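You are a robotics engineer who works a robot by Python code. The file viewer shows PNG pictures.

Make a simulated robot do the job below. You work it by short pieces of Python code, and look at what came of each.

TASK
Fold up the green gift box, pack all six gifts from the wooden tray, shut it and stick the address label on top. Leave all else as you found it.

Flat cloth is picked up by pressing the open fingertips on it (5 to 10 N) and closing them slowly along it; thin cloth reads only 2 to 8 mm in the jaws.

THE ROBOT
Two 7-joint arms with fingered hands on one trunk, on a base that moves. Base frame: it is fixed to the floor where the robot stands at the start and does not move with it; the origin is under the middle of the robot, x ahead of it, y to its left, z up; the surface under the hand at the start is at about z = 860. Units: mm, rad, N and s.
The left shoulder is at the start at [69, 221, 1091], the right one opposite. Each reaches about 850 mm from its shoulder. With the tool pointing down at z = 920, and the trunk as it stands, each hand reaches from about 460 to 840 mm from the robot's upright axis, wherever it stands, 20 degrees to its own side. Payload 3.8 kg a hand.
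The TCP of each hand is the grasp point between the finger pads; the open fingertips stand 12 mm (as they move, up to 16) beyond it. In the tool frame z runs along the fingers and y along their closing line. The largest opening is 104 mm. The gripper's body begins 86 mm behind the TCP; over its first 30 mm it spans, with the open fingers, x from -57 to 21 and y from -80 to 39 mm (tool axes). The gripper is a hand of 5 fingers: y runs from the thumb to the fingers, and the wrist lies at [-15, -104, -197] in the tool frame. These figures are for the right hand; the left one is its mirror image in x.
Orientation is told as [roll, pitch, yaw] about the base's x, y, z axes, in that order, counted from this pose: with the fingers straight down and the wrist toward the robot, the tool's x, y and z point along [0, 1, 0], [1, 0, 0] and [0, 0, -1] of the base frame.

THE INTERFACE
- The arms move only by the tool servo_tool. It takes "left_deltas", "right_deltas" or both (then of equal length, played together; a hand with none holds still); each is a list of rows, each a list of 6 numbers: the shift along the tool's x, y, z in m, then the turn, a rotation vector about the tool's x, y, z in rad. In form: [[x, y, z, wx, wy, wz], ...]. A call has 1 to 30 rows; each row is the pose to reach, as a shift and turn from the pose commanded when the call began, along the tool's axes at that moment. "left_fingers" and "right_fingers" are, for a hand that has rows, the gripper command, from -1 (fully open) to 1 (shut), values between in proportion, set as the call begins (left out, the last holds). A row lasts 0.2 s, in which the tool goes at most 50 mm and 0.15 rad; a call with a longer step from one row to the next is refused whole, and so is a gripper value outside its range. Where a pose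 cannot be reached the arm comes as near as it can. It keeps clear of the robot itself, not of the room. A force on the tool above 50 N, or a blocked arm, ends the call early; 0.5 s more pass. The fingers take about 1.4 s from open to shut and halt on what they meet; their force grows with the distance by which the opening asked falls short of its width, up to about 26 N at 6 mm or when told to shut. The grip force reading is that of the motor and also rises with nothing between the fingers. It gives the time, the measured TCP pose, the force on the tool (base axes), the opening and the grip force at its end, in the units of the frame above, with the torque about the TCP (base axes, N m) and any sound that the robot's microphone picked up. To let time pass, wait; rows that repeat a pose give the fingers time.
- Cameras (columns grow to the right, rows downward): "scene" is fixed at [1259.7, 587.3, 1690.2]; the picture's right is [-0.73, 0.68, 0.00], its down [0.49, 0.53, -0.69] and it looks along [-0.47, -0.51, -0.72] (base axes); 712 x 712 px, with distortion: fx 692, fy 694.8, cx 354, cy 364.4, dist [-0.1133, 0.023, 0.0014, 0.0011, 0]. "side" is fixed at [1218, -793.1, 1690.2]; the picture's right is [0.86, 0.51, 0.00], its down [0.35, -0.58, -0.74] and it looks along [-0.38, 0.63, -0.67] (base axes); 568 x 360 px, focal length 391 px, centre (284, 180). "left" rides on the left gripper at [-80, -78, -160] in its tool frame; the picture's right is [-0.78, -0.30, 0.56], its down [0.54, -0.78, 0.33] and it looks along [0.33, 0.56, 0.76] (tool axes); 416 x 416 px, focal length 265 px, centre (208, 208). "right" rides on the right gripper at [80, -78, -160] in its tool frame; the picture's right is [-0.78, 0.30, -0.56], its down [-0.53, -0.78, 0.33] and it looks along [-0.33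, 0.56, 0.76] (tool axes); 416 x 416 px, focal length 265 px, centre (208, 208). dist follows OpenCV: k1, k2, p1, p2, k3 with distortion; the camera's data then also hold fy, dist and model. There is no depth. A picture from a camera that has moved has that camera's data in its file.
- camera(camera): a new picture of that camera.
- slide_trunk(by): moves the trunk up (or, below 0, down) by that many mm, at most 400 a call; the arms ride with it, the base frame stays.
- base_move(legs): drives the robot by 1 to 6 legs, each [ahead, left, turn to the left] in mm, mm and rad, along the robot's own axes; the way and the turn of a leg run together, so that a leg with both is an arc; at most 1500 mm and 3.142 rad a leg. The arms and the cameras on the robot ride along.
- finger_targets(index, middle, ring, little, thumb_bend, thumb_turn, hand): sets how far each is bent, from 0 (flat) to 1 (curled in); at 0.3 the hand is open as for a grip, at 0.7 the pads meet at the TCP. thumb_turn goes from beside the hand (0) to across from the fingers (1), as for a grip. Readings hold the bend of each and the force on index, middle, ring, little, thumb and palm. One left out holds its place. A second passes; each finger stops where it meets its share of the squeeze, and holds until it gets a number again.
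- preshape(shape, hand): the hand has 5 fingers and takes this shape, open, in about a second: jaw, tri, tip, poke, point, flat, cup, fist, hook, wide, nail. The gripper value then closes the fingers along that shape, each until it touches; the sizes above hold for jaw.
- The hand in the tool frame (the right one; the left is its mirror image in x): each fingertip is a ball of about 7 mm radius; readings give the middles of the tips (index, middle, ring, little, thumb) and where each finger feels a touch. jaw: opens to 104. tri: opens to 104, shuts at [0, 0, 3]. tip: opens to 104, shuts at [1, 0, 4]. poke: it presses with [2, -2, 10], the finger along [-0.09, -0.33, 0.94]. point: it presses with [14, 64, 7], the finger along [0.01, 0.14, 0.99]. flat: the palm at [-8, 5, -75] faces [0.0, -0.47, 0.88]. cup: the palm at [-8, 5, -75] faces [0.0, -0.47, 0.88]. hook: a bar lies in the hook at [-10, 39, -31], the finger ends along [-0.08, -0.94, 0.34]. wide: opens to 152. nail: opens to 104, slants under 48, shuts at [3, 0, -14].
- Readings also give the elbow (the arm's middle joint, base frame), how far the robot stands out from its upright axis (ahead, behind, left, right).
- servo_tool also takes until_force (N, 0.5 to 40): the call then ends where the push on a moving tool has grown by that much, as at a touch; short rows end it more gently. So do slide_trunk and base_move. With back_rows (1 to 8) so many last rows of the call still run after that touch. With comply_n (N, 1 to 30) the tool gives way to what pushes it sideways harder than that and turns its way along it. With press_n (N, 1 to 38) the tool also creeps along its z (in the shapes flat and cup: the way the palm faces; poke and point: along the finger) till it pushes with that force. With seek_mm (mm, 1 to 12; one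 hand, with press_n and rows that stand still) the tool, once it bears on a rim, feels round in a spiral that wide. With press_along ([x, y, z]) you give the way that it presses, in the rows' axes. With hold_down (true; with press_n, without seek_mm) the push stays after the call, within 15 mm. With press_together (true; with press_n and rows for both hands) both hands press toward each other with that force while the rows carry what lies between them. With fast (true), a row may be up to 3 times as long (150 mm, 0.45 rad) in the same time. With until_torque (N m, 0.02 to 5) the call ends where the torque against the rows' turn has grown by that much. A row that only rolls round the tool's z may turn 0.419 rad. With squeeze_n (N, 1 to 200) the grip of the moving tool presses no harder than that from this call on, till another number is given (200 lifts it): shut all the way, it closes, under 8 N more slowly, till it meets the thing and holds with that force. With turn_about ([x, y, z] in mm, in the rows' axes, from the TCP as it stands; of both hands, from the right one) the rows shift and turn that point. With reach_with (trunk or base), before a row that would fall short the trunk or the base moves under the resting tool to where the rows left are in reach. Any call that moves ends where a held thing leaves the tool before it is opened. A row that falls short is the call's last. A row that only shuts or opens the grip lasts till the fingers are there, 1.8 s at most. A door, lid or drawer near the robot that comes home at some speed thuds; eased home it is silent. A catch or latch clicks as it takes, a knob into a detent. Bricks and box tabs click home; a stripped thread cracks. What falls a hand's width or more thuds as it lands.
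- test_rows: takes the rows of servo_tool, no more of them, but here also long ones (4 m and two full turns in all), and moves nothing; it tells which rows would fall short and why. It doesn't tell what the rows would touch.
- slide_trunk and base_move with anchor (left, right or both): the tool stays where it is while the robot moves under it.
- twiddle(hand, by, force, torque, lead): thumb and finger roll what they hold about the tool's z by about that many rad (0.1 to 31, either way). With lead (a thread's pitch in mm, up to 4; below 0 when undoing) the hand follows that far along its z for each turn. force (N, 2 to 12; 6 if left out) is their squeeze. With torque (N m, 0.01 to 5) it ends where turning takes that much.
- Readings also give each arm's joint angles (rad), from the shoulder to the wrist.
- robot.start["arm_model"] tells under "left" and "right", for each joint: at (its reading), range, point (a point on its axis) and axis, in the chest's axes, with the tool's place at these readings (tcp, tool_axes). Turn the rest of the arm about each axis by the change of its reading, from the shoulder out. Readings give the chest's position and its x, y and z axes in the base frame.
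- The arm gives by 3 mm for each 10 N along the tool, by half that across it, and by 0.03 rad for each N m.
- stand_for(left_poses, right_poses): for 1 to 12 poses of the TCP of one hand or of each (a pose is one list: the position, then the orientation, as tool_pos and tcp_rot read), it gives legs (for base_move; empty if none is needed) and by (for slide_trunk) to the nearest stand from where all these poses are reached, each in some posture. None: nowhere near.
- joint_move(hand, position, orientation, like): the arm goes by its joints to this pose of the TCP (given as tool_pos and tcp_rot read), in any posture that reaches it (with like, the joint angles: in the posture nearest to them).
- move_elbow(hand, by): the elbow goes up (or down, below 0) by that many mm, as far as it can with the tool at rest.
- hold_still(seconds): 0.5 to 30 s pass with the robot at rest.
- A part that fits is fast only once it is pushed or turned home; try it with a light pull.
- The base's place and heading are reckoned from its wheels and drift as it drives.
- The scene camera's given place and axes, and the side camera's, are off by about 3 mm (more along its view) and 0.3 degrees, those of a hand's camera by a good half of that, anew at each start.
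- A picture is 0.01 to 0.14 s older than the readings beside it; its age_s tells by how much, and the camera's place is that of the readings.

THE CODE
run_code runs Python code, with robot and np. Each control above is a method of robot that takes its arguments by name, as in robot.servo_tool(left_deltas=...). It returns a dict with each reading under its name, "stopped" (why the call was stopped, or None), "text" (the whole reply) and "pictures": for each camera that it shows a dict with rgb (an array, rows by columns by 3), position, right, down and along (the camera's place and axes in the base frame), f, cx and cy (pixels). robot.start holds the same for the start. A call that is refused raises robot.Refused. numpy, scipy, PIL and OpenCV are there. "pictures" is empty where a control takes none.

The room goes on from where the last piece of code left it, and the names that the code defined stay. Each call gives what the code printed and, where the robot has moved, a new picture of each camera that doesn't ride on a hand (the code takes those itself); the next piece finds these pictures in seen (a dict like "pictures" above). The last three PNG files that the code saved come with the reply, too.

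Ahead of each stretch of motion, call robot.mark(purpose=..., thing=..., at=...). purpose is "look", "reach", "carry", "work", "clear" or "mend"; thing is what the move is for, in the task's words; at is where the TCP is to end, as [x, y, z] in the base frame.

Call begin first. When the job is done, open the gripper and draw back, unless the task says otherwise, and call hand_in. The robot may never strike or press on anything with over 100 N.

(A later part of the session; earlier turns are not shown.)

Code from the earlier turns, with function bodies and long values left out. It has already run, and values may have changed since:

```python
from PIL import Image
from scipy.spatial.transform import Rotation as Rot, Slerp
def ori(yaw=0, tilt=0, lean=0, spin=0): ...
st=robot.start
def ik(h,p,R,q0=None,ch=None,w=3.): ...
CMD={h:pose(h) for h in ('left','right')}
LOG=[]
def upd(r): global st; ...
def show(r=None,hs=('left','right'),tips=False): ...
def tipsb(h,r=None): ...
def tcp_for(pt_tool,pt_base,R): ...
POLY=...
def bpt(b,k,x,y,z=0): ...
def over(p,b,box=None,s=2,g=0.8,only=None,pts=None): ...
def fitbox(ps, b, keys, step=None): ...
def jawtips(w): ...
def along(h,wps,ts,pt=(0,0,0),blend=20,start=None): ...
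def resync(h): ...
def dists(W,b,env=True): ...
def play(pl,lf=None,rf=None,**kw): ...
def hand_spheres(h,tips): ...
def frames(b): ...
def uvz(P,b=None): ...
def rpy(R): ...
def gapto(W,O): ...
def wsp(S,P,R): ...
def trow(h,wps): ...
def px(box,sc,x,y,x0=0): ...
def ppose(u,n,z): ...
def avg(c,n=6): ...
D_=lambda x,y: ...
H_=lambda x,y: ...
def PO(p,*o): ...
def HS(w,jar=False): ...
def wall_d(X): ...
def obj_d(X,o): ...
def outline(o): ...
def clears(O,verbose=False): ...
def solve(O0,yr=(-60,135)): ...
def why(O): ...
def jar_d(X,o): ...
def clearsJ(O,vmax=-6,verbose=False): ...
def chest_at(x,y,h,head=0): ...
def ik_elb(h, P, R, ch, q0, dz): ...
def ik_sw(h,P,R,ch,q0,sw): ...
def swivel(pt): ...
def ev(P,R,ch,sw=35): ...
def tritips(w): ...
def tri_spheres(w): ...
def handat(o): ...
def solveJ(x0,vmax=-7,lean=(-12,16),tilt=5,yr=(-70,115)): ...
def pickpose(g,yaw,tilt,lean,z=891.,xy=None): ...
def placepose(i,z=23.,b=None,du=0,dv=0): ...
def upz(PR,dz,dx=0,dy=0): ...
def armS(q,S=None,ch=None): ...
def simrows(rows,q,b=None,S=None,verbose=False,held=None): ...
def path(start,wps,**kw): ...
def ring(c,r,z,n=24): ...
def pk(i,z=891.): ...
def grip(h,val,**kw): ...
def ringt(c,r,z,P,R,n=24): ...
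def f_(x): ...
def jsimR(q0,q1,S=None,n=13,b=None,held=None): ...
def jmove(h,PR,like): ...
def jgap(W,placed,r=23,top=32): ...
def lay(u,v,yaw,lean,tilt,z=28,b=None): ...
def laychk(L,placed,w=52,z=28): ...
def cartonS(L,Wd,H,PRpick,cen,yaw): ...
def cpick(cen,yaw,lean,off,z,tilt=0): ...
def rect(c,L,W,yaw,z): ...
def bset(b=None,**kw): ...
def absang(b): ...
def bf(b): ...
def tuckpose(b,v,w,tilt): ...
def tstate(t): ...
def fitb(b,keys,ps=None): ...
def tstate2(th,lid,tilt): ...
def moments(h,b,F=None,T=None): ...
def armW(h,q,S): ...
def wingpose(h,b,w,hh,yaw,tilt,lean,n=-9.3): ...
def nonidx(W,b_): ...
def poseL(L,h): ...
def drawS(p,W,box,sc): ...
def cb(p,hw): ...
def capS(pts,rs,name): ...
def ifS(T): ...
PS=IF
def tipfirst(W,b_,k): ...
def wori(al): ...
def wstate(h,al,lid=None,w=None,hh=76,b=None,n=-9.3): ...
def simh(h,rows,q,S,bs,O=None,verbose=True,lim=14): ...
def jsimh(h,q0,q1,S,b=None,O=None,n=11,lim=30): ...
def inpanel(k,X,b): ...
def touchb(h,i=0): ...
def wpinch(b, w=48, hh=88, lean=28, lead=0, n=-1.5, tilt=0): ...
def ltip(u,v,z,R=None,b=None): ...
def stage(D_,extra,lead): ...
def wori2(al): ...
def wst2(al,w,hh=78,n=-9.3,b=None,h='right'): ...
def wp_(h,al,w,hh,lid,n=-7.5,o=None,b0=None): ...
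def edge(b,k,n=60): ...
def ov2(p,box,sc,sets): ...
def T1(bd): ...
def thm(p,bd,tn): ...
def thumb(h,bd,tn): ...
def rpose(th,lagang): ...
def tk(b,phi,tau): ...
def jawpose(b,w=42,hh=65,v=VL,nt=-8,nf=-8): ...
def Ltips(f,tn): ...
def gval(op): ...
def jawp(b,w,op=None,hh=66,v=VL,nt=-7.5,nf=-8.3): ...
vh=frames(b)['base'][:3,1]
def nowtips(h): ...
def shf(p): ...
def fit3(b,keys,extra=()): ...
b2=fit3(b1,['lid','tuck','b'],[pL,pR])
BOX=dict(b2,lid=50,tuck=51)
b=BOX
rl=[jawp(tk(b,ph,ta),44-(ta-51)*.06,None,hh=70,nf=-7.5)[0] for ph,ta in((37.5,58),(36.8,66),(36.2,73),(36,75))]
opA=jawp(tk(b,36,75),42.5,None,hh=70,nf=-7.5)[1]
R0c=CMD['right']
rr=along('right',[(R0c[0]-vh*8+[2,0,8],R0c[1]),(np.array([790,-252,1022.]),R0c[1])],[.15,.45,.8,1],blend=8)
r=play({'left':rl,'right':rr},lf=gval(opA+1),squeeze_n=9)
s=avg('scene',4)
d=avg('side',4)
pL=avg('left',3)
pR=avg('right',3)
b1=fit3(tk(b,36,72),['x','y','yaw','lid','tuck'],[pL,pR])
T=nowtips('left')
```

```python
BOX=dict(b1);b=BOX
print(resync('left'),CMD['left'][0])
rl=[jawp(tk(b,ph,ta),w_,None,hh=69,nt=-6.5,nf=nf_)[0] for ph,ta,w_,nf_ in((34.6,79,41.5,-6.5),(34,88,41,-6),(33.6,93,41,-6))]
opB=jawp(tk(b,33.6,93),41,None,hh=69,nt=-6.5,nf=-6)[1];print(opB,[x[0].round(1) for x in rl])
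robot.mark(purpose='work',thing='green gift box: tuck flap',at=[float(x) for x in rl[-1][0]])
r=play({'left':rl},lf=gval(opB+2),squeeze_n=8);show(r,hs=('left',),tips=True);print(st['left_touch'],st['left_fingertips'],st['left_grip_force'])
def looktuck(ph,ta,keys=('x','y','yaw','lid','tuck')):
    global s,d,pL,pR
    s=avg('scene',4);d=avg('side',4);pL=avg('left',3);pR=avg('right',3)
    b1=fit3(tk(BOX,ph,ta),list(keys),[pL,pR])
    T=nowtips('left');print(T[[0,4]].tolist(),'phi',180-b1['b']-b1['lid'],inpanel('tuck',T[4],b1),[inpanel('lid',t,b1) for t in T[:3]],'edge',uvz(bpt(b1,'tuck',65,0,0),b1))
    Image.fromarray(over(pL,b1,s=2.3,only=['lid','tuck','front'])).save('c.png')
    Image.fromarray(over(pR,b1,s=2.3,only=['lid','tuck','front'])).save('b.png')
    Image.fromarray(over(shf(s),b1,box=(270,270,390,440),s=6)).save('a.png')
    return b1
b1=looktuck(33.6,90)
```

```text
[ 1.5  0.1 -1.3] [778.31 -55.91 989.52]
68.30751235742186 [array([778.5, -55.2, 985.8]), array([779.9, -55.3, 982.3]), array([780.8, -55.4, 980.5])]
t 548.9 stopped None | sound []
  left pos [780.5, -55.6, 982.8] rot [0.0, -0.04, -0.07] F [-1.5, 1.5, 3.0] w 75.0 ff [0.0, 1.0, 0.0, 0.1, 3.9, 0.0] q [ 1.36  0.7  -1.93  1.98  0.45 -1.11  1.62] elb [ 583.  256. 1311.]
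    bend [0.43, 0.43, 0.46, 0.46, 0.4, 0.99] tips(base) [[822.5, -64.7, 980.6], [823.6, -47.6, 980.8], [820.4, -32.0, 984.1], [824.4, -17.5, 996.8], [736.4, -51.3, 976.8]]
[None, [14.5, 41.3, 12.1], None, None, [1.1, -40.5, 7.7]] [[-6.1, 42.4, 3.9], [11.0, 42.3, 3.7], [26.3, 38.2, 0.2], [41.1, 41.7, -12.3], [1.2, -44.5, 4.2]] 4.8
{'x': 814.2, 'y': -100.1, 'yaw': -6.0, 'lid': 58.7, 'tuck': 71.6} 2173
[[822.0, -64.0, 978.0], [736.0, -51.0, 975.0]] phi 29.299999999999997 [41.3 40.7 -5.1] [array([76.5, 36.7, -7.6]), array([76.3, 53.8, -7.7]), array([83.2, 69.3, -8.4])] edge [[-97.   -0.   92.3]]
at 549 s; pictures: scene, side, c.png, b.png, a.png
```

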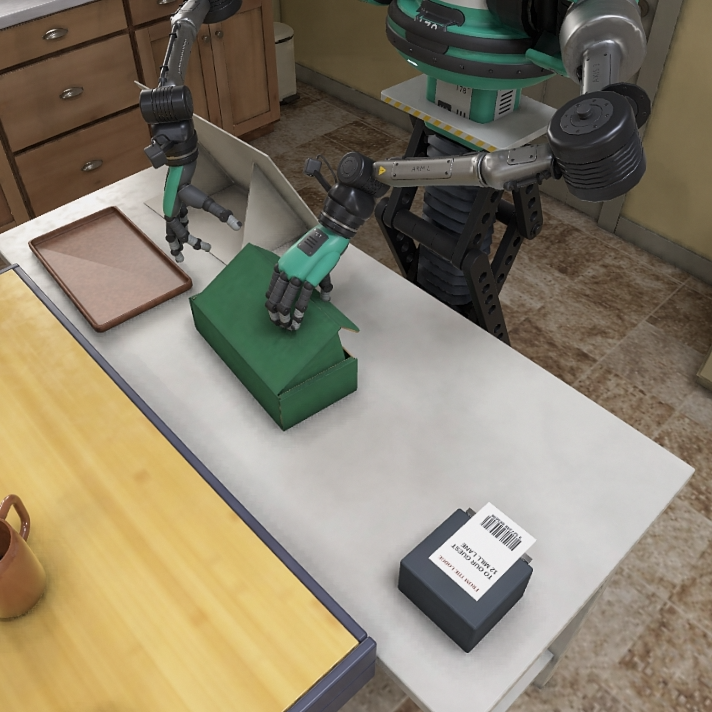

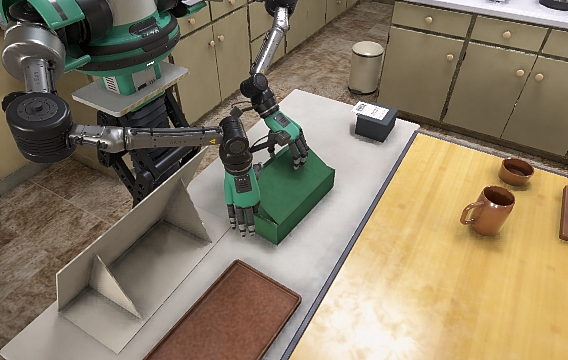

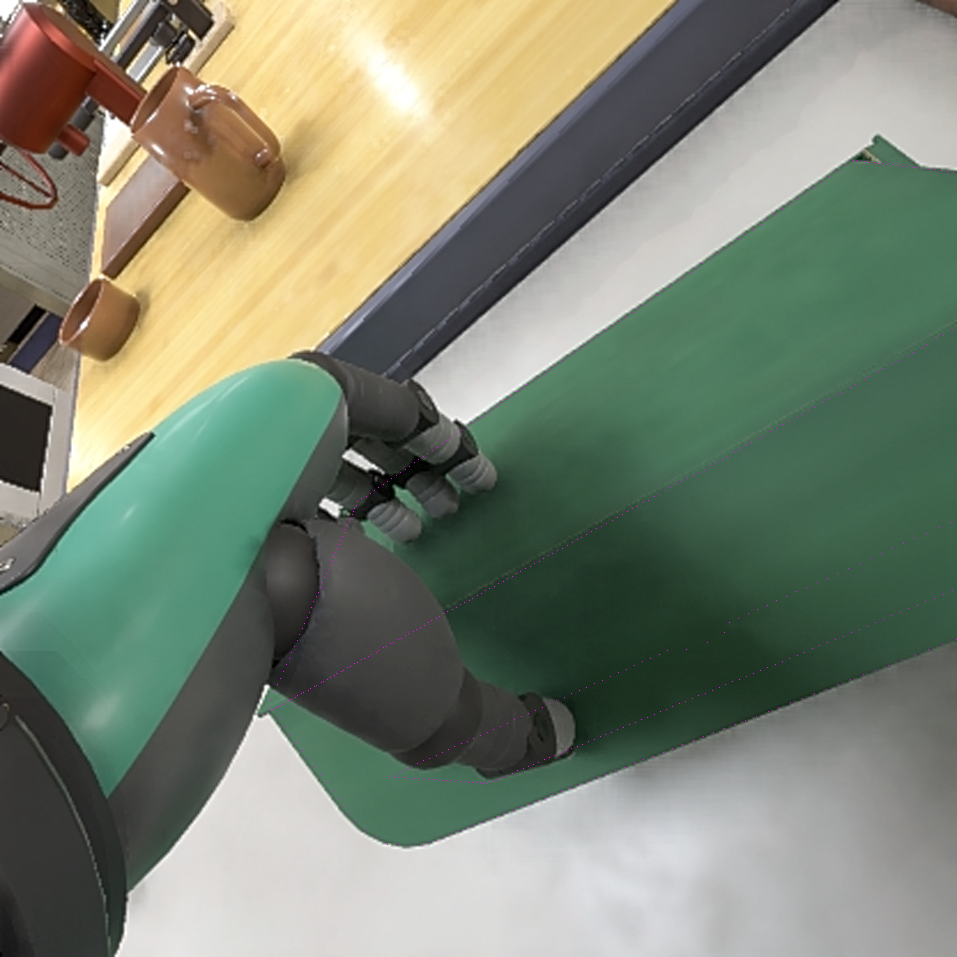

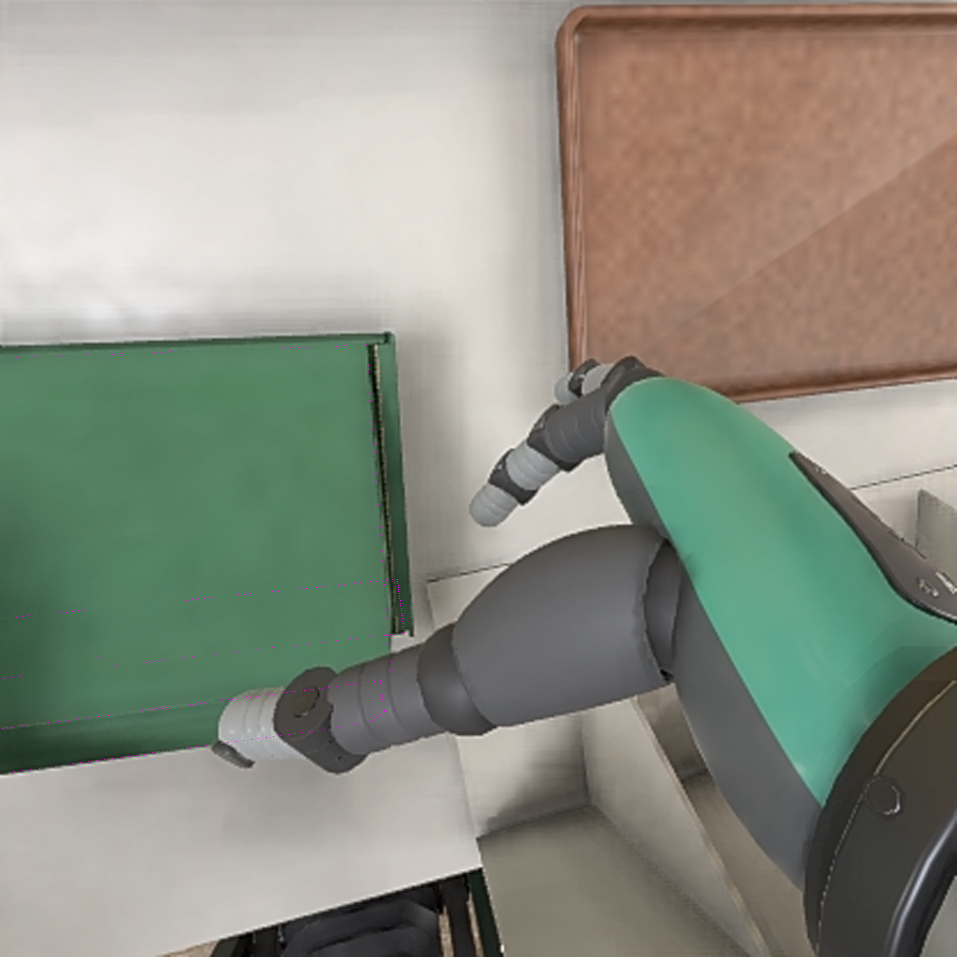

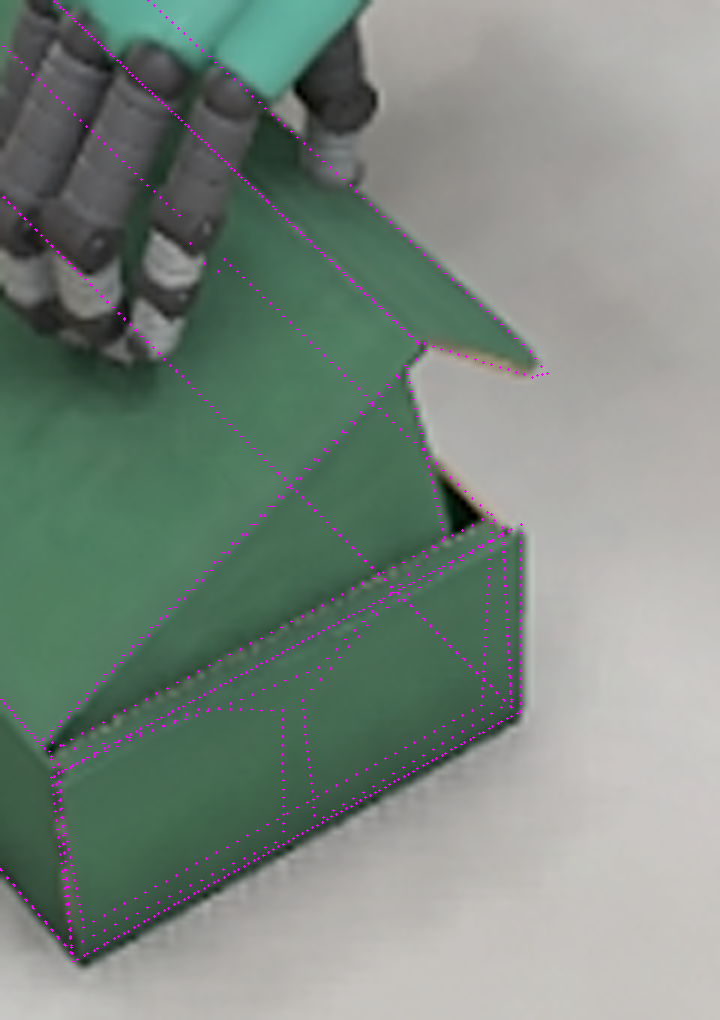

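```python
BOX=dict(b1);b=BOX
qL=np.array(st['left_joint angles']);qR=np.array(st['right_joint angles'])
OLs=[armW('left',qL,hand_spheres('left',jawtips(72)))[0]]
q=qL
for ph,ta in((33,106),(23,104)):
    PR,op,tl,hh=jawp(tk(b,ph,ta),41,None,hh=70);q=ik('left',*PR,q)[0];OLs.append(armW('left',q,hand_spheres('left',jawtips(op)))[0])
OL=np.vstack(OLs)
TR=np.array(st['right_fingertips'],float);print(TR)
SR=hand_spheres('right',TR)
bb=tk(b,33,90);res=[]
uh=frames(b)['base'][:3,0]
for yaw in(-50,-35,-20,-5,10,25,40,60):
  for tilt in(-55,-40,-25,-10,5):
    for lean in(0,15,30,45):
      R=ori(yaw+b['yaw'],tilt,0);R=Rot.from_rotvec(uh*np.radians(lean)).as_matrix()@R
      for fi in(0,1):
        for v_ in(30,):
          P=tcp_for(TR[fi],bpt(b,'base',69+7.5,v_,45),R);W=wsp(SR,P,R);D=dists(W,bb)
          other=np.linalg.norm(W[:,:3]-(P+R@TR[fi]),axis=1)>12
          cb=min(D[k][other].min() for k in POLY);ct=D['table'].min()
          if cb<1 or ct<10: continue
          g=gapto(W,OL)
          if g<15: continue
          q,e,a,m=ik('right',P,R,qR)
          Wa,pt=armW('right',q,SR);res.append((round(np.linalg.norm(pt[5]-pt[1])),yaw,tilt,lean,fi,round(cb),round(ct),round(gapto(Wa,OL)),round(dists(Wa,bb)['easel'].min()),round(e,1),round(m,2),q.round(2).tolist()))
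for x in sorted(res)[:25]:print(x)
```

```text
[[  0.   33.9   4. ]
 [-10.8  95.4 -11.3]
 [-31.5  93.5 -18. ]
 [-49.8  72.  -30.7]
 [ 41.6 -60.2  -6.2]]
(623, -35, -40, 0, 0, 11, 13, 10, 85, np.float64(9.8), 0.07, [1.19, -0.3, -1.54, 0.19, 1.39, -1.21, 1.23])
(623, 25, -55, 45, 0, 2, 11, 37, 51, np.float64(28.2), 0.13, [1.11, -0.09, -1.3, 0.19, 1.9, -1.15, -0.4])
(623, 40, -55, 30, 0, 1, 15, 27, 74, np.float64(27.6), 0.13, [1.18, -0.19, -1.45, 0.19, 1.69, -1.16, -0.37])
(623, 60, -55, 15, 0, 4, 10, 9, 93, np.float64(33.2), 0.07, [1.21, -0.31, -1.55, 0.19, 1.44, -1.21, -0.46])
at 549 s; pictures: none, as the robot has not moved
```

```python
print(CMD['left'][0],np.degrees(rpy(CMD['left'][1])))
rl=[jawp(tk(b,ph,ta),41,None,hh=76,v=40.5,nt=-5.5,nf=nf_) for ph,ta,nf_ in((31,72.5,-4),(33,74,-.5))]
print([(x[0][0].round(1),round(x[1],1),round(x[2],1)) for x in rl]);rl=[x[0] for x in rl]
robot.mark(purpose='mend',thing='green gift box: fingers firmly onto the lid',at=[float(x) for x in rl[-1][0]])
r=play({'left':rl});show(r,hs=('left',),tips=True);print(st['left_touch'],st['left_fingertips'],st['left_grip_force'])
b1=looktuck(32,73)
```

```text
[780.79 -55.37 980.46] [ 0.   -2.11 -3.8 ]
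[(array([781.4, -55.9, 982. ]), np.float64(70.5), np.float64(-0.9)), (array([782.6, -56.1, 983.6]), np.float64(68.2), np.float64(-4.4))]
t 549.9 stopped None | sound []
  left pos [782.5, -55.4, 986.2] rot [0.007, 0.075, -0.104] F [-0.9, 0.3, 4.0] w 70.6 ff [0.4, 3.0, 0.0, 0.0, 2.8, 0.0] q [ 1.4   0.69 -1.91  1.92  0.66 -1.07  1.47] elb [ 589.  253. 1317.]
    bend [0.44, 0.44, 0.47, 0.48, 0.42, 0.99] tips(base) [[821.6, -65.6, 978.4], [824.1, -48.6, 979.9], [822.0, -32.3, 983.9], [826.6, -17.9, 996.4], [738.9, -50.7, 986.6]]
[[-6.1, 38.9, 10.0], [9.4, 41.2, 12.3], None, None, [-0.1, -39.6, 7.6]] [[-6.1, 40.4, 4.7], [11.1, 41.0, 3.3], [27.1, 37.0, -0.3], [42.0, 39.1, -12.9], [0.1, -43.8, 2.9]] 5.4
{'x': 814.2, 'y': -100.2, 'yaw': -6.0, 'lid': 58.9, 'tuck': 64.9} 2991
[[821.0, -66.0, 977.0], [739.0, -51.0, 984.0]] phi 29.1 [33.5 41.1 -6.1] [array([76.7, 34.7, -6.6]), array([75.7, 51.9, -7.2]), array([80.8, 67.6, -8.9])] edge [[-101.9    0.    97.6]]
at 550 s; pictures: scene, side, c.png, b.png, a.png
```

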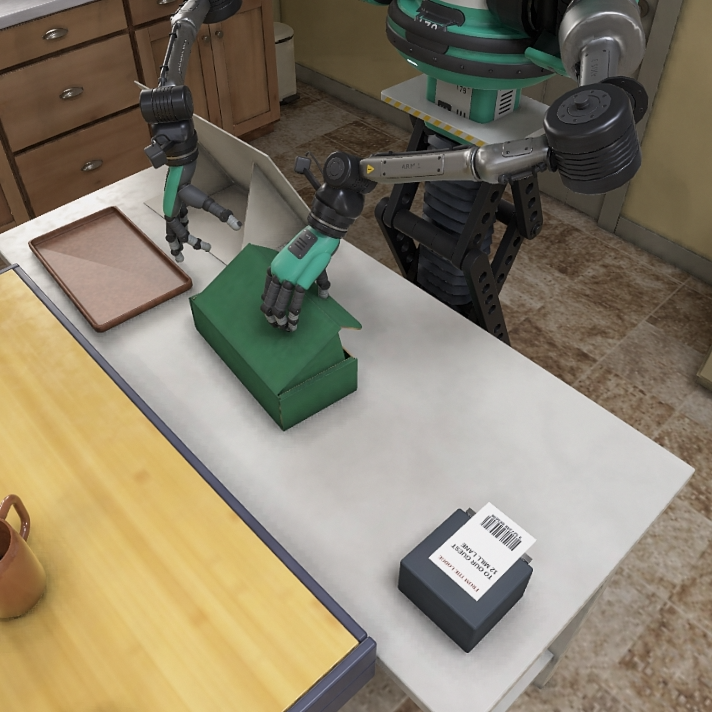

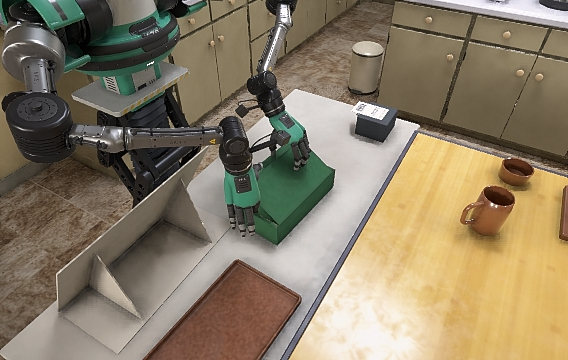

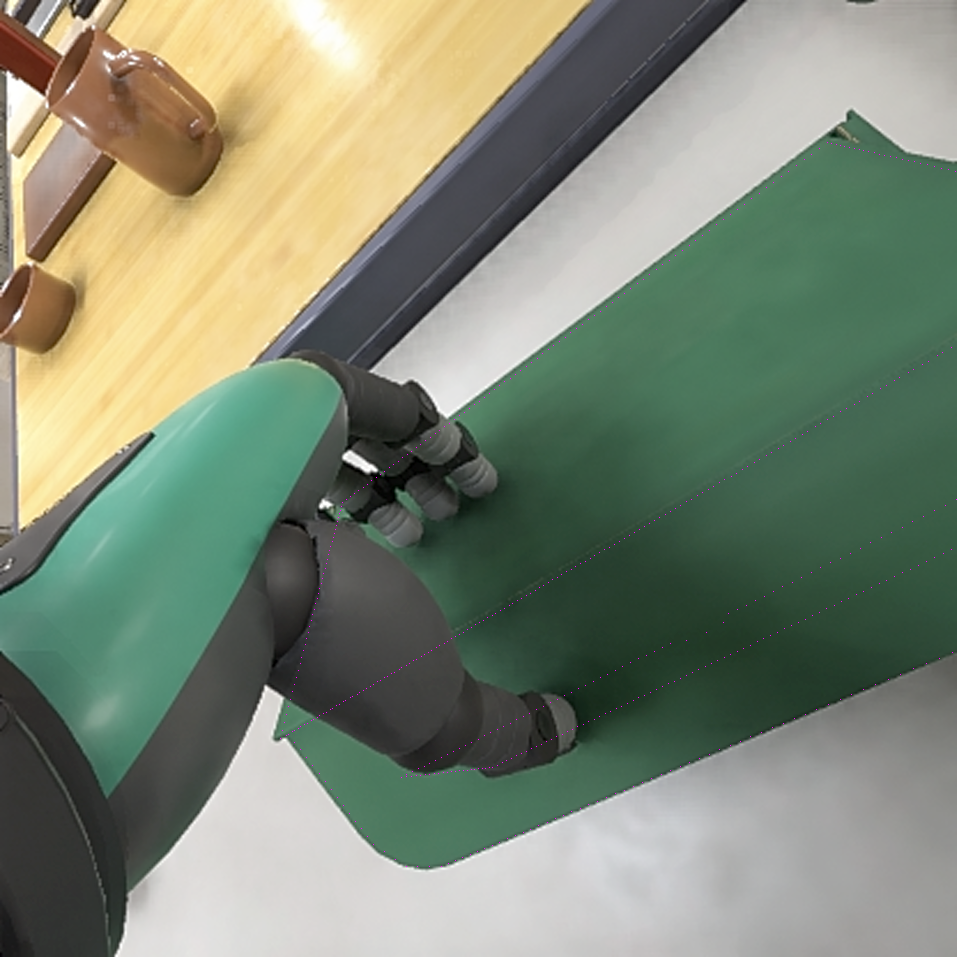

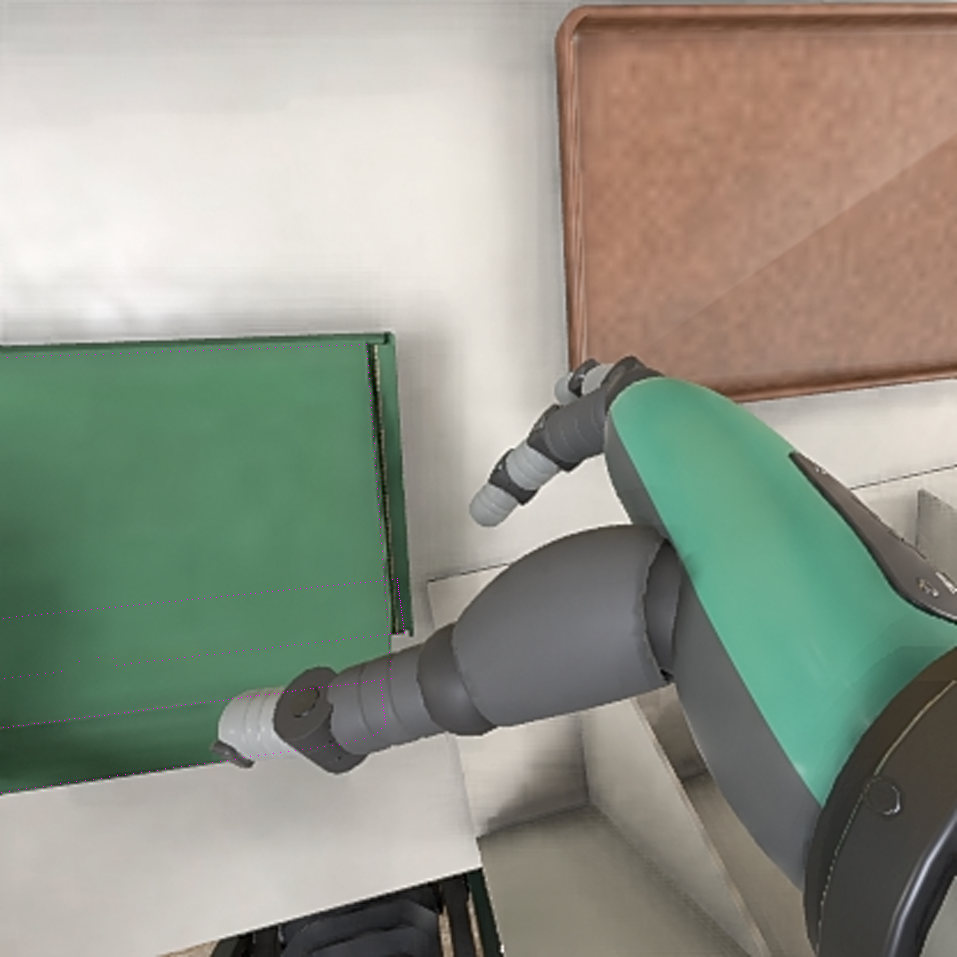

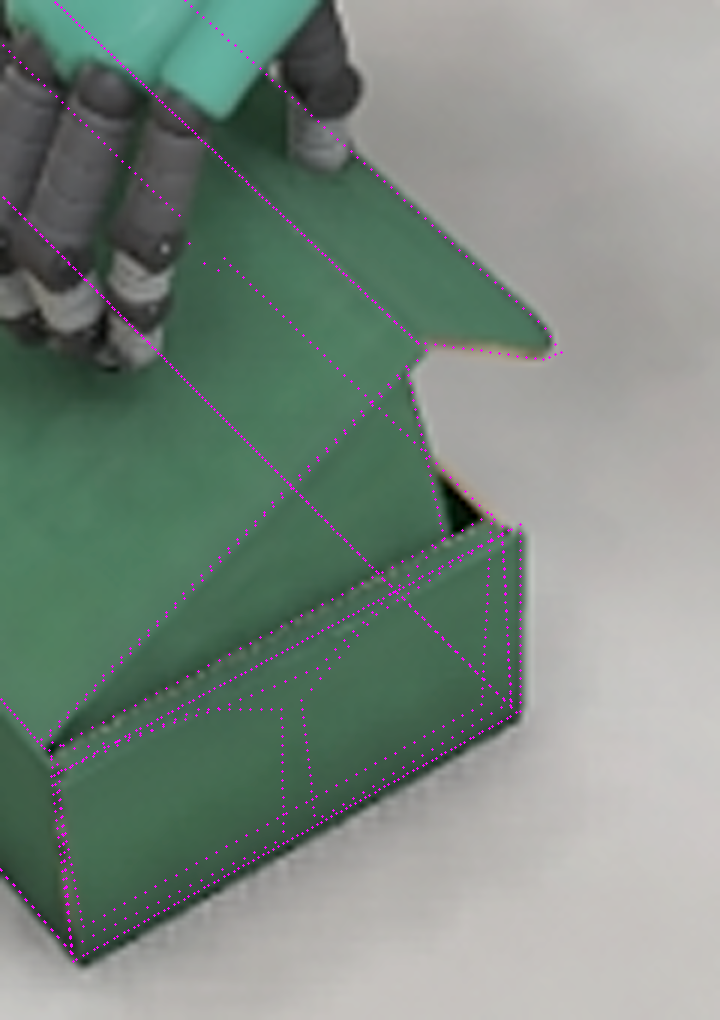

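```python
BOX=dict(b1);b=BOX
print([k for k in st if not k.startswith(('left','right'))])
print({k:st[k] for k in st if not k.startswith(('left','right','text'))})
bp=[]
for L_ in LOG:
    for k in L_:
        if 'base' in k and (not bp or np.abs(np.array(L_[k],float)-bp[-1]).max()>5): bp.append(np.array(L_[k],float))
print([x.round(2).tolist() for x in bp])
SH={}
for L_ in LOG:
    for h in('left','right'):
        if h+'_shape' in L_ and L_[h+'_shape'] in('flat','point','poke','wide','fist','hook'):
            SH[L_[h+'_shape']]=(np.array(L_[h+'_fingertips'])*([-1,1,1] if h=='left' else 1)).round().tolist()
print(SH)
```

```text
111,  80],
        [125, 112,  81],
        [125, 111,  80]],

       [[165, 160, 159],
        [164, 160, 159],
        [163, 158, 158],
        ...,
        [123, 110,  79],
        [123, 110,  78],
        [125, 111,  81]],

       ...,

       [[204, 170,  96],
        [204, 170,  96],
        [204, 169,  97],
        ...,
        [128, 103,  81],
        [125,  99,  77],
        [128, 102,  81]],

       [[203, 169,  95],
        [204, 170,  96],
        [205, 171,  98],
        ...,
        [128, 103,  82],
        [125, 100,  78],
        [132, 107,  86]],

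       [[204, 170,  96],
        [203, 169,  96],
        [203, 169,  97],
        ...,
        [131, 106,  85],
        [132, 107,  86],
        [139, 114,  94]]], shape=(712, 712, 3), dtype=uint8)}, 'right': {'position': array([ 445.9,   15.7, 1221.9]), 'right': array([ 0.3 , -0.78,  0.56]), 'down': array([-0.78, -0.54, -0.33]), 'along': array([ 0.56, -0.33, -0.76]), 'f': 264.9, 'cx': 208.0, 'cy': 208.0, 'age_s': 0.043, 'rgb': array([[[235, 229, 224],
        [233, 228, 223],
        [229, 226, 220],
        ...,
        [ 82,  81,  65],
        [ 82,  79,  61],
        [ 86,  82,  64]],

       [[238, 240, 231],
        [238, 238, 230],
        [236, 235, 228],
        ...,
        [ 65,  67,  54],
        [ 76,  75,  59],
        [ 84,  81,  65]],

       [[113, 130, 112],
        [152, 166, 150],
        [220, 228, 215],
        ...,
        [ 53,  61,  52],
        [ 69,  71,  59],
        [ 73,  72,  61]],

       ...,

       [[136, 124, 106],
        [132, 119, 102],
        [130, 117, 100],
        ...,
        [101,  91,  80],
        [ 99,  90,  78],
        [ 98,  90,  77]],

       [[134, 123, 104],
        [132, 120, 102],
        [132, 120, 103],
        ...,
        [100,  90,  79],
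        [100,  91,  79],
        [ 98,  90,  77]],

       [[128, 117,  98],
        [127, 116,  98],
        [125, 114,  97],
        ...,
        [ 99,  89,  78],
        [ 98,  89,  77],
        [ 99,  89,  78]]], shape=(416, 416, 3), dtype=uint8)}, 'left': {'position': array([ 352.5,  333.8, 1245.1]), 'right': array([-0.3 , -0.78, -0.56]), 'down': array([-0.78,  0.54, -0.33]), 'along': array([ 0.56,  0.33, -0.76]), 'f': 264.9, 'cx': 208.0, 'cy': 208.0, 'age_s': 0.023, 'rgb': array([[[ 31,  29,  30],
        [ 29,  27,  28],
        [ 30,  28,  30],
        ...,
        [ 70, 112,  88],
        [ 70, 110,  87],
        [ 70, 110,  87]],

       [[ 40,  37,  38],
        [ 26,  23,  24],
        [ 26,  24,  25],
        ...,
        [ 69, 110,  86],
        [ 72, 112,  88],
        [ 70, 111,  87]],

       [[130, 126, 126],
        [ 63,  60,  60],
        [ 28,  26,  26],
        ...,
        [ 70, 110,  86],
        [ 72, 112,  88],
        [ 72, 111,  88]],

       ...,

       [[ 18,  18,  17],
        [ 14,  14,  14],
        [ 13,  12,  12],
        ...,
        [154, 142, 131],
        [157, 145, 134],
        [159, 148, 137]],

       [[ 22,  22,  21],
        [ 14,  14,  13],
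        [ 17,  16,  16],
        ...,
        [158, 147, 136],
        [159, 149, 138],
        [157, 147, 136]],

       [[ 23,  22,  21],
        [ 13,  13,  12],
        [ 15,  14,  14],
        ...,
        [160, 149, 139],
        [162, 152, 142],
        [161, 152, 141]]], shape=(416, 416, 3), dtype=uint8)}, 'side': {'position': array([1218. , -793.1, 1690.2]), 'right': array([0.86, 0.51, 0.  ]), 'down': array([ 0.35, -0.58, -0.74]), 'along': array([-0.38,  0.63, -0.67]), 'f': 391.1, 'cx': 284.0, 'cy': 180.0, 'age_s': 0.101, 'rgb': array([[[165, 162, 167],
        [149, 147, 153],
        [138, 137, 143],
        ...,
        [ 56,  52,  51],
        [117, 113, 112],
        [144, 139, 138]],

       [[126, 125, 129],
        [127, 125, 131],
        [127, 124, 130],
        ...,
        [ 69,  67,  67],
        [ 94,  91,  91],
        [142, 138, 139]],

       [[130, 129, 134],
        [132, 130, 136],
        [131, 128, 134],
        ...,
        [ 90,  89,  90],
        [109, 108, 109],
        [ 81,  79,  82]],

       ...,

       [[109,  92,  77],
        [100,  83,  69],
        [ 85,  69,  55],
        ...,
        [221, 179, 101],
        [221, 180, 102],
        [221, 180, 102]],

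       [[106,  88,  75],
        [106,  87,  74],
        [ 93,  76,  63],
        ...,
        [220, 178, 100],
        [220, 178, 100],
        [220, 179, 100]],

       [[102,  84,  72],
        [103,  85,  71],
        [ 98,  81,  67],
        ...,
        [221, 178, 101],
        [221, 179, 100],
        [218, 176,  97]]], shape=(360, 568, 3), dtype=uint8)}}, 'arm_model': {'left': {'at': [0.52273, 1.33518, 0.45221, 2.01882, 1.41581, -1.7668, 0.34208], 'range': [[-1.15192, 2.96706], [-0.40143, 2.56563], [-2.56563, 2.56563], [0.03491, 2.51327], [-2.86234, 2.86234], [-2.00713, 2.00713], [-3.00197, 3.00197]], 'point': [[39.7, 152.0, 0.2], [39.7, 221.0, 0.2], [49.9, 306.2, -17.5], [90.5, 508.0, -34.6], [149.2, 500.6, 57.0], [251.9, 427.2, 240.8], [293.3, 427.2, 204.6]], 'axis': [[0.0, -1.0, -0.0001], [0.8663, 0.0, 0.4994], [-0.1166, -0.9724, 0.2021], [0.8154, -0.2099, -0.5395], [-0.4606, 0.3294, -0.8243], [-0.2207, -0.9419, -0.2531], [-0.7536, -0.0001, 0.6574]], 'slides': [False, False, False, False, False, False, False], 'tcp': [394.8, 412.2, 69.3], 'tool_axes': [[0.0001, 1.0, 0.0003], [0.9785, -0.0002, 0.2062], [0.2062, 0.0003, -0.9785]]}, 'right': {'at': [1.79507, 0.57997, -1.09485, 1.886, -2.04221, 1.80537, -2.01865], 'range': [[-1.15192, 2.96706], [-0.40143, 2.56563], [-2.56563, 2.56563], [0.03491, 2.51327], [-2.86234, 2.86234], [-2.00713, 2.00713], [-3.00197, 3.00197]], 'point': [[39.7, -152.2, 0.2], [39.7, -221.2, 0.2], [111.1, -269.2, 16.5], [288.8, -359.3, 71.0], [325.8, -275.8, 130.7], [348.5, -80.3, 235.5], [390.0, -80.3, 199.4]], 'axis': [[0.0, -1.0, -0.0001], [0.2227, 0.0001, -0.9749], [0.8154, -0.5481, 0.1862], [-0.4428, -0.3834, 0.8105], [0.1017, 0.8767, 0.4702], [-0.5926, 0.433, -0.6792], [0.7536, 0.0001, -0.6574]], 'slides': [False, False, False, False,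 False, False, False], 'tcp': [491.4, -65.3, 64.1], 'tool_axes': [[-0.0001, 1.0, 0.0], [0.9785, 0.0001, 0.2062], [0.2062, 0.0001, -0.9785]]}}, 'taken': '', 'every row is in reach': '', 'stopped in row 5 (right hand)': 'the held thing left the tool; the commanded pose is now the measured one', 'stopped in row 5 (left hand)': "the force on the tool changed by as much as was asked; the commanded pose now lies on the row's line, as far along as the tool got", 'stopped in row 4 (left hand)': 'the held thing left the tool; the commanded pose is now the measured one', 'stopped in row 1 (left hand)': 'the held thing left the tool; the commanded pose is now the measured one', 'stopped in row 9 (right hand)': 'the held thing left the tool; the commanded pose is now the measured one', 'stopped in row 4 (right hand)': 'the held thing left the tool; the commanded pose is now the measured one', 'stopped in row 3 (right hand)': "the force on the tool changed by as much as was asked; the commanded pose now lies on the row's line, as far along as the tool got", 'stopped in row 6 (right hand)': "the force on the tool changed by as much as was asked; the commanded pose now lies on the row's line, as far along as the tool got", 'heard': 'click, click', 'stopped in row 8 (right hand)': 'the held thing left the tool; the commanded pose is now the measured one', 'stops so far': 1, 'stopped in leg 1': "the robot was blocked (the scanner: something stands in the base's way); the commanded pose is now the measured one"}
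[[[517.0, 14.0, 978.0], [533.0, 9.0, 976.0], [549.0, 3.0, 979.0], [560.0, -14.0, 992.0], [504.0, -38.0, 936.0]]]
{'wide': [[6.0, 69.0, -4.0], [-11.0, 69.0, -2.0], [-28.0, 69.0, -6.0], [-43.0, 64.0, -23.0], [-0.0, -70.0, -4.0]], 'flat': [[12.0, 96.0, -24.0], [-10.0, 104.0, -17.0], [-32.0, 96.0, -22.0], [-53.0, 74.0, -34.0], [52.0, 49.0, -44.0]], 'point': [[14.0, 62.0, 0.0], [-9.0, -6.0, -58.0], [-25.0, -10.0, -63.0], [-37.0, -10.0, -67.0], [18.0, 31.0, -27.0]]}
at 550 s; pictures: none, as the robot has not moved
```

```python
print([k for k in LOG[-1] if not k.startswith(('left','right'))])
print({k:LOG[-1][k] for k in LOG[-1] if not k.startswith(('left','right','text'))})
print(type(PS),PS.shape if hasattr(PS,'shape') else None)
qL=np.array(st['left_joint angles']);qR=np.array(st['right_joint angles'])
OLs=[armW('left',qL,hand_spheres('left',jawtips(72)))[0]]
q=qL
for ph,ta in((33,70),(33,106),(23,104)):
    PR,op,tl,hh=jawp(tk(b,ph,ta),41,None,hh=70,nf=-14);q=ik('left',*PR,q)[0];OLs.append(armW('left',q,hand_spheres('left',jawtips(op)))[0])
OL=np.vstack(OLs)[::2]
def search(T,fis,vs,zs):
    S_=hand_spheres('right',T);res=[];bb=tk(b,33,90)
    for yaw in(-30,-10,10,30,50,70,90):
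      for tilt in(-50,-38,-25,-12,0,15,30):
        for lean in(-15,0,15,30,45):
          R=Rot.from_rotvec(uh*np.radians(lean)).as_matrix()@ori(yaw+b['yaw'],tilt,0)
          for fi in fis:
           for v_ in vs:
            for z_ in zs:
              P=tcp_for(T[fi],bpt(b,'base',69+7.5,v_,z_),R);W=wsp(S_,P,R);D=dists(W,bb)
              other=np.linalg.norm(W[:,:3]-(P+R@T[fi]),axis=1)>22
              cb=min(D[k][other].min() for k in POLY);ct=D['table'].min()
              if cb<0 or ct<10 or gapto(W[::2],OL)<15: continue
              q,e,a,m=ik('right',P,R,qR)
              if e>1: continue
              Wa,pt=armW('right',q,S_);res.append((round(np.linalg.norm(pt[5]-pt[1])),yaw,tilt,lean,fi,v_,z_,'box',round(cb),'gap',round(gapto(Wa,OL)),'easel',round(dists(Wa,bb)['easel'].min()),round(m,2),q.round(2).tolist()))
    return sorted(res)
for nm in('point','flat'):
    res=search(np.array(SH[nm]),[0] if nm=='point' else [0,1],[30],[55]);print(nm,len(res))
    for x in res[:22]:print(x)
```

```text
['stopped', 'text', 't', 'trunk travel left (down, up)', 'robot x, y, heading', 'stands out', 'chest position', 'chest axes', 'stops so far']
{'stopped': None, 't': 549.9, 'trunk travel left (down, up)': [-438.0, 18.0], 'robot x, y, heading': [341.3, -136.3, -0.0], 'stands out': [526.0, 354.0, 456.0, 463.0], 'chest position': [309.7, -134.1, 1368.0], 'chest axes': [[1.0, 0.001, -0.0009], [-0.001, 1.0, -0.0001], [0.0009, 0.0001, 1.0]], 'stops so far': 1}
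<class 'dict'> None
point 27
(546, 10, -25, 30, 0, 30, 55, 'box', 0, 'gap', 22, 'easel', 18, 0.78, [1.01, 0.4, -1.47, 1.2, 1.34, -0.71, 0.7])
(560, 30, -25, 15, 0, 30, 55, 'box', 1, 'gap', 17, 'easel', 55, 0.66, [1.15, 0.29, -1.59, 1.1, 1.34, -0.86, 0.43])
(574, -30, -38, 30, 0, 30, 55, 'box', 3, 'gap', 28, 'easel', 39, 0.65, [1.05, 0.28, -1.41, 0.99, 1.59, -0.96, 1.15])
(574, 70, 0, -15, 0, 30, 55, 'box', 1, 'gap', 27, 'easel', 68, 0.59, [1.2, 0.22, -1.64, 0.99, 1.39, -0.85, -0.35])
(577, 50, -25, 15, 0, 30, 55, 'box', 1, 'gap', 32, 'easel', 54, 0.63, [1.13, 0.25, -1.52, 0.97, 1.46, -0.88, -0.1])
(581, -10, -38, 30, 0, 30, 55, 'box', 9, 'gap', 26, 'easel', 39, 0.64, [1.05, 0.27, -1.39, 0.93, 1.6, -0.97, 0.75])
(583, 70, -12, 0, 0, 30, 55, 'box', 2, 'gap', 35, 'easel', 61, 0.58, [1.15, 0.21, -1.54, 0.91, 1.48, -0.88, -0.48])
(589, 10, -38, 30, 0, 30, 55, 'box', 8, 'gap', 30, 'easel', 40, 0.6, [1.05, 0.23, -1.38, 0.85, 1.61, -0.99, 0.35])
(598, 10, -38, 45, 0, 30, 55, 'box', 1, 'gap', 42, 'easel', 1, 0.62, [0.9, 0.24, -1.16, 0.76, 1.79, -0.96, 0.01])
(598, 70, -25, 15, 0, 30, 55, 'box', 4, 'gap', 42, 'easel', 58, 0.53, [1.12, 0.16, -1.46, 0.76, 1.59, -0.94, -0.65])
(599, 30, -38, 30, 0, 30, 55, 'box', 6, 'gap', 36, 'easel', 44, 0.56, [1.06, 0.18, -1.36, 0.75, 1.62, -1.01, -0.05])
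(607, 30, -38, 15, 0, 30, 55, 'box', 10, 'gap', 21, 'easel', 75, 0.41, [1.18, 0.04, -1.51, 0.65, 1.51, -1.14, 0.14])
(607, 30, -38, 45, 0, 30, 55, 'box', 0, 'gap', 48, 'easel', 7, 0.56, [0.93, 0.19, -1.14, 0.64, 1.79, -0.98, -0.4])
(607, 50, -38, 30, 0, 30, 55, 'box', 6, 'gap', 44, 'easel', 49, 0.49, [1.08, 0.12, -1.34, 0.64, 1.63, -1.02, -0.45])
(611, 70, -25, 0, 0, 30, 55, 'box', 4, 'gap', 21, 'easel', 82, 0.34, [1.21, -0.03, -1.56, 0.58, 1.46, -1.1, -0.52])
(615, -30, -50, 30, 0, 30, 55, 'box', 4, 'gap', 45, 'easel', 42, 0.44, [1.05, 0.08, -1.25, 0.51, 1.78, -1.19, 0.75])
(615, 70, -38, 30, 0, 30, 55, 'box', 5, 'gap', 50, 'easel', 56, 0.42, [1.1, 0.05, -1.32, 0.51, 1.64, -1.04, -0.86])
(616, 50, -38, 15, 0, 30, 55, 'box', 9, 'gap', 30, 'easel', 78, 0.33, [1.19, -0.05, -1.49, 0.49, 1.52, -1.14, -0.29])
(619, -30, -50, 15, 0, 30, 55, 'box', 13, 'gap', 34, 'easel', 73, 0.32, [1.16, -0.05, -1.38, 0.42, 1.65, -1.27, 0.96])
(619, 90, -50, 45, 0, 30, 55, 'box', 3, 'gap', 44, 'easel', 57, 0.34, [1.1, 0.0, -1.28, 0.41, 1.69, -1.03, -1.3])
(620, 90, -38, 30, 0, 30, 55, 'box', 3, 'gap', 42, 'easel', 63, 0.32, [1.12, -0.02, -1.31, 0.39, 1.65, -1.05, -1.26])
(620, 90, 0, 0, 0, 30, 55, 'box', 1, 'gap', 47, 'easel', 48, 0.33, [1.08, 0.02, -1.24, 0.39, 1.77, -1.02, -1.4])
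flat 3
(597, 10, -50, 30, 0, 30, 55, 'box', 3, 'gap', 18, 'easel', 49, 0.56, [1.07, 0.19, -1.35, 0.76, 1.69, -1.22, 0.28])
(611, 30, -50, 45, 0, 30, 55, 'box', 2, 'gap', 22, 'easel', 22, 0.51, [0.99, 0.16, -1.2, 0.58, 1.78, -1.18, -0.38])
(611, 50, -50, 30, 0, 30, 55, 'box', 2, 'gap', 17, 'easel', 62, 0.46, [1.13, 0.09, -1.4, 0.58, 1.61, -1.22, -0.43])
at 550 s; pictures: none, as the robot has not moved
```

```python
TP=np.array(SH['point'],float);SP=hand_spheres('right',TP)
RB=Rot.from_rotvec(uh*np.radians(24)).as_matrix()@ori(-22+b['yaw'],-38,0)
def rtip(u,v,z,R=None,b_=None):
    R=RB if R is None else R;return tcp_for(TP[0],bpt(b_ or BOX,'base',u,v,z),R),R
R0c=CMD['right'];print(uvz(R0c[0]+R0c[1]@TP[0]))
Rm=Slerp([0,1],Rot.from_matrix([R0c[1],RB]))(.55).as_matrix()
wpR=[rtip(88,-130,100,Rm),rtip(94,-20,62),rtip(88,14,54),rtip(76.5,16,52)]
rr=path(R0c,wpR,v=30,w=.1,blend=18);print(len(rr))
op_=70.6
stL=[(30,64,35,-8),(31.5,61,38,-9.5),(33,59,41,-10.5),(33.5,59,42.5,-11)]
rl=[jawp(tk(b,ph,ta),w_,op_,v=40.5,nt=-6.3,nf=nf_)[0] for ph,ta,w_,nf_ in stL];print(CMD['left'][0],[x[0].round(1) for x in rl])
rl=rl+[rl[-1]]*(len(rr)-len(rl))
q=simh('right',rr,qR,SP,tk(b,33.5,59),OL)
```

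```text
[[  40.3 -169.8  117.1]]
10
[782.59 -56.05 983.64] [array([782.1, -56.1, 986.7]), array([780.3, -55.9, 991.3]), array([778.7, -55.7, 995.7]), array([777.8, -55.7, 997. ])]
   [ 800. -249. 1018.] e 0.0 m 0.67 [ 1.27  0.72 -1.55  1.52  1.45 -1.31  1.55] rch 491 easel 110 gap 149 
   [ 814. -243. 1012.] e 0.0 m 0.72 [ 1.25  0.69 -1.53  1.44  1.48 -1.26  1.44] rch 506 easel 105 gap 150 
   [ 831. -235. 1006.] e 0.0 m 0.77 [ 1.22  0.65 -1.5   1.34  1.52 -1.21  1.3 ] rch 523 easel 98 gap 148 
   [ 842. -216.  996.] e 0.0 m 0.82 [ 1.19  0.58 -1.48  1.25  1.55 -1.16  1.2 ] rch 538 easel 89 gap 132 
   [ 845. -192.  986.] e 0.0 m 0.85 [ 1.17  0.51 -1.47  1.18  1.56 -1.12  1.16] rch 548 easel 80 gap 111 
   [ 849. -167.  976.] e 0.0 m 0.81 [ 1.15  0.44 -1.47  1.1   1.57 -1.09  1.1 ] rch 559 easel 71 gap 91 
   [ 853. -143.  966.] e 0.0 m 0.74 [ 1.12  0.37 -1.45  1.01  1.58 -1.06  1.03] rch 571 easel 63 gap 72 
   [ 853. -118.  958.] e 0.0 m 0.66 [ 1.11  0.29 -1.45  0.94  1.58 -1.03  1.02] rch 579 easel 57 gap 52 
   [ 848. -100.  953.] e 0.0 m 0.63 [ 1.11  0.26 -1.47  0.94  1.57 -1.02  1.05] rch 580 easel 54 gap 36 idx-back:7
   [841. -98. 952.] e 0.0 m 0.64 [ 1.1   0.27 -1.48  0.98  1.55 -1.01  1.08] rch 575 easel 51 gap 29 idx-back:0 mid-lid:9 thumb-lid:10 idx-lid:11 palm-lid:12 thumb-back:14
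at 550 s; pictures: none, as the robot has not moved
```

```python
robot.mark(purpose='reach',thing='green gift box: stop behind the back wall',at=[float(x) for x in rr[-1][0]])
r=upd(robot.preshape(shape='point',hand='right'));print(st['right_fingertips'])
rr=path(R0c,wpR,v=26,w=.1,blend=18)
rl=rl[:4];rl=[CMD['left']]*(len(rr)-8)+rl+[rl[-1]]*4
r=play({'left':rl,'right':rr});show(r,tips=True);print(st['left_touch'],st['left_fingertips'],st['right_fingertips'])
b1=looktuck(33,59);print(uvz(tipsb('right')[0],b1))
```

```text
[[13.2, 64.9, -1.2], [-9.5, -7.9, -51.7], [-25.0, -10.3, -58.7], [-37.3, -11.1, -61.3], [18.0, 34.7, -27.2]]
t 553.0 stopped stopped in row 6 (left hand): the held thing left the tool; the commanded pose is now the measured one | sound []
  left pos [779.5, -56.9, 991.4] rot [0.0, 0.055, -0.102] F [-1.0, 0.4, 1.7] w 69.5 ff [0.0, 0.1, 0.0, 0.1, 2.2, 0.1] q [ 1.42  0.7  -1.93  1.95  0.64 -1.07  1.5 ] elb [ 587.  254. 1322.]
    bend [0.44, 0.44, 0.43, 0.45, 0.43, 1.0] tips(base) [[819.3, -66.9, 984.5], [820.8, -49.6, 985.3], [824.4, -34.8, 988.8], [824.6, -19.4, 1001.5], [736.0, -51.2, 990.9]]
  right pos [839.0, -217.1, 996.3] rot [0.35, 0.768, -0.366] F [0.0, -0.5, -0.8] w 0.0 ff [0.1, 0.0, 0.0, 0.0, 0.0, 0.0] q [ 1.18  0.59 -1.47  1.26  1.52 -1.18  1.22] elb [ 590. -491. 1274.]
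    bend [0.28, 1.0, 1.0, 1.0, 0.98, 0.87] tips(base) [[888.9, -221.5, 956.3], [856.2, -254.4, 1036.7], [850.0, -270.1, 1038.2], [844.3, -281.2, 1039.4], [882.8, -225.2, 997.7]]
[None, None, None, None, [1.0, -40.2, 8.9]] [[-5.9, 40.9, 4.7], [11.5, 40.6, 3.9], [26.6, 42.5, 0.3], [41.9, 40.4, -12.3], [1.2, -43.8, 2.9]] [[14.5, 62.5, 0.3], [-10.0, -6.9, -56.3], [-25.5, -8.1, -63.0], [-37.2, -9.9, -67.2], [18.4, 30.5, -26.7]]
{'x': 815.1, 'y': -99.4, 'yaw': -5.7, 'lid': 58.6, 'tuck': 55.8} 2690
[[821.0, -66.0, 984.0], [738.0, -51.0, 989.0]] phi 29.4 [33.8 40.5 -5.4] [array([ 80.7,  33.8, -12. ]), array([ 81.3,  50.8, -11.6]), array([ 82. ,  66.1, -15.8])] edge [[-107.1    0.   107.3]]
[[  85.6 -114.2   93.3]]
at 553 s; pictures: scene, side, c.png, b.png, a.png
```

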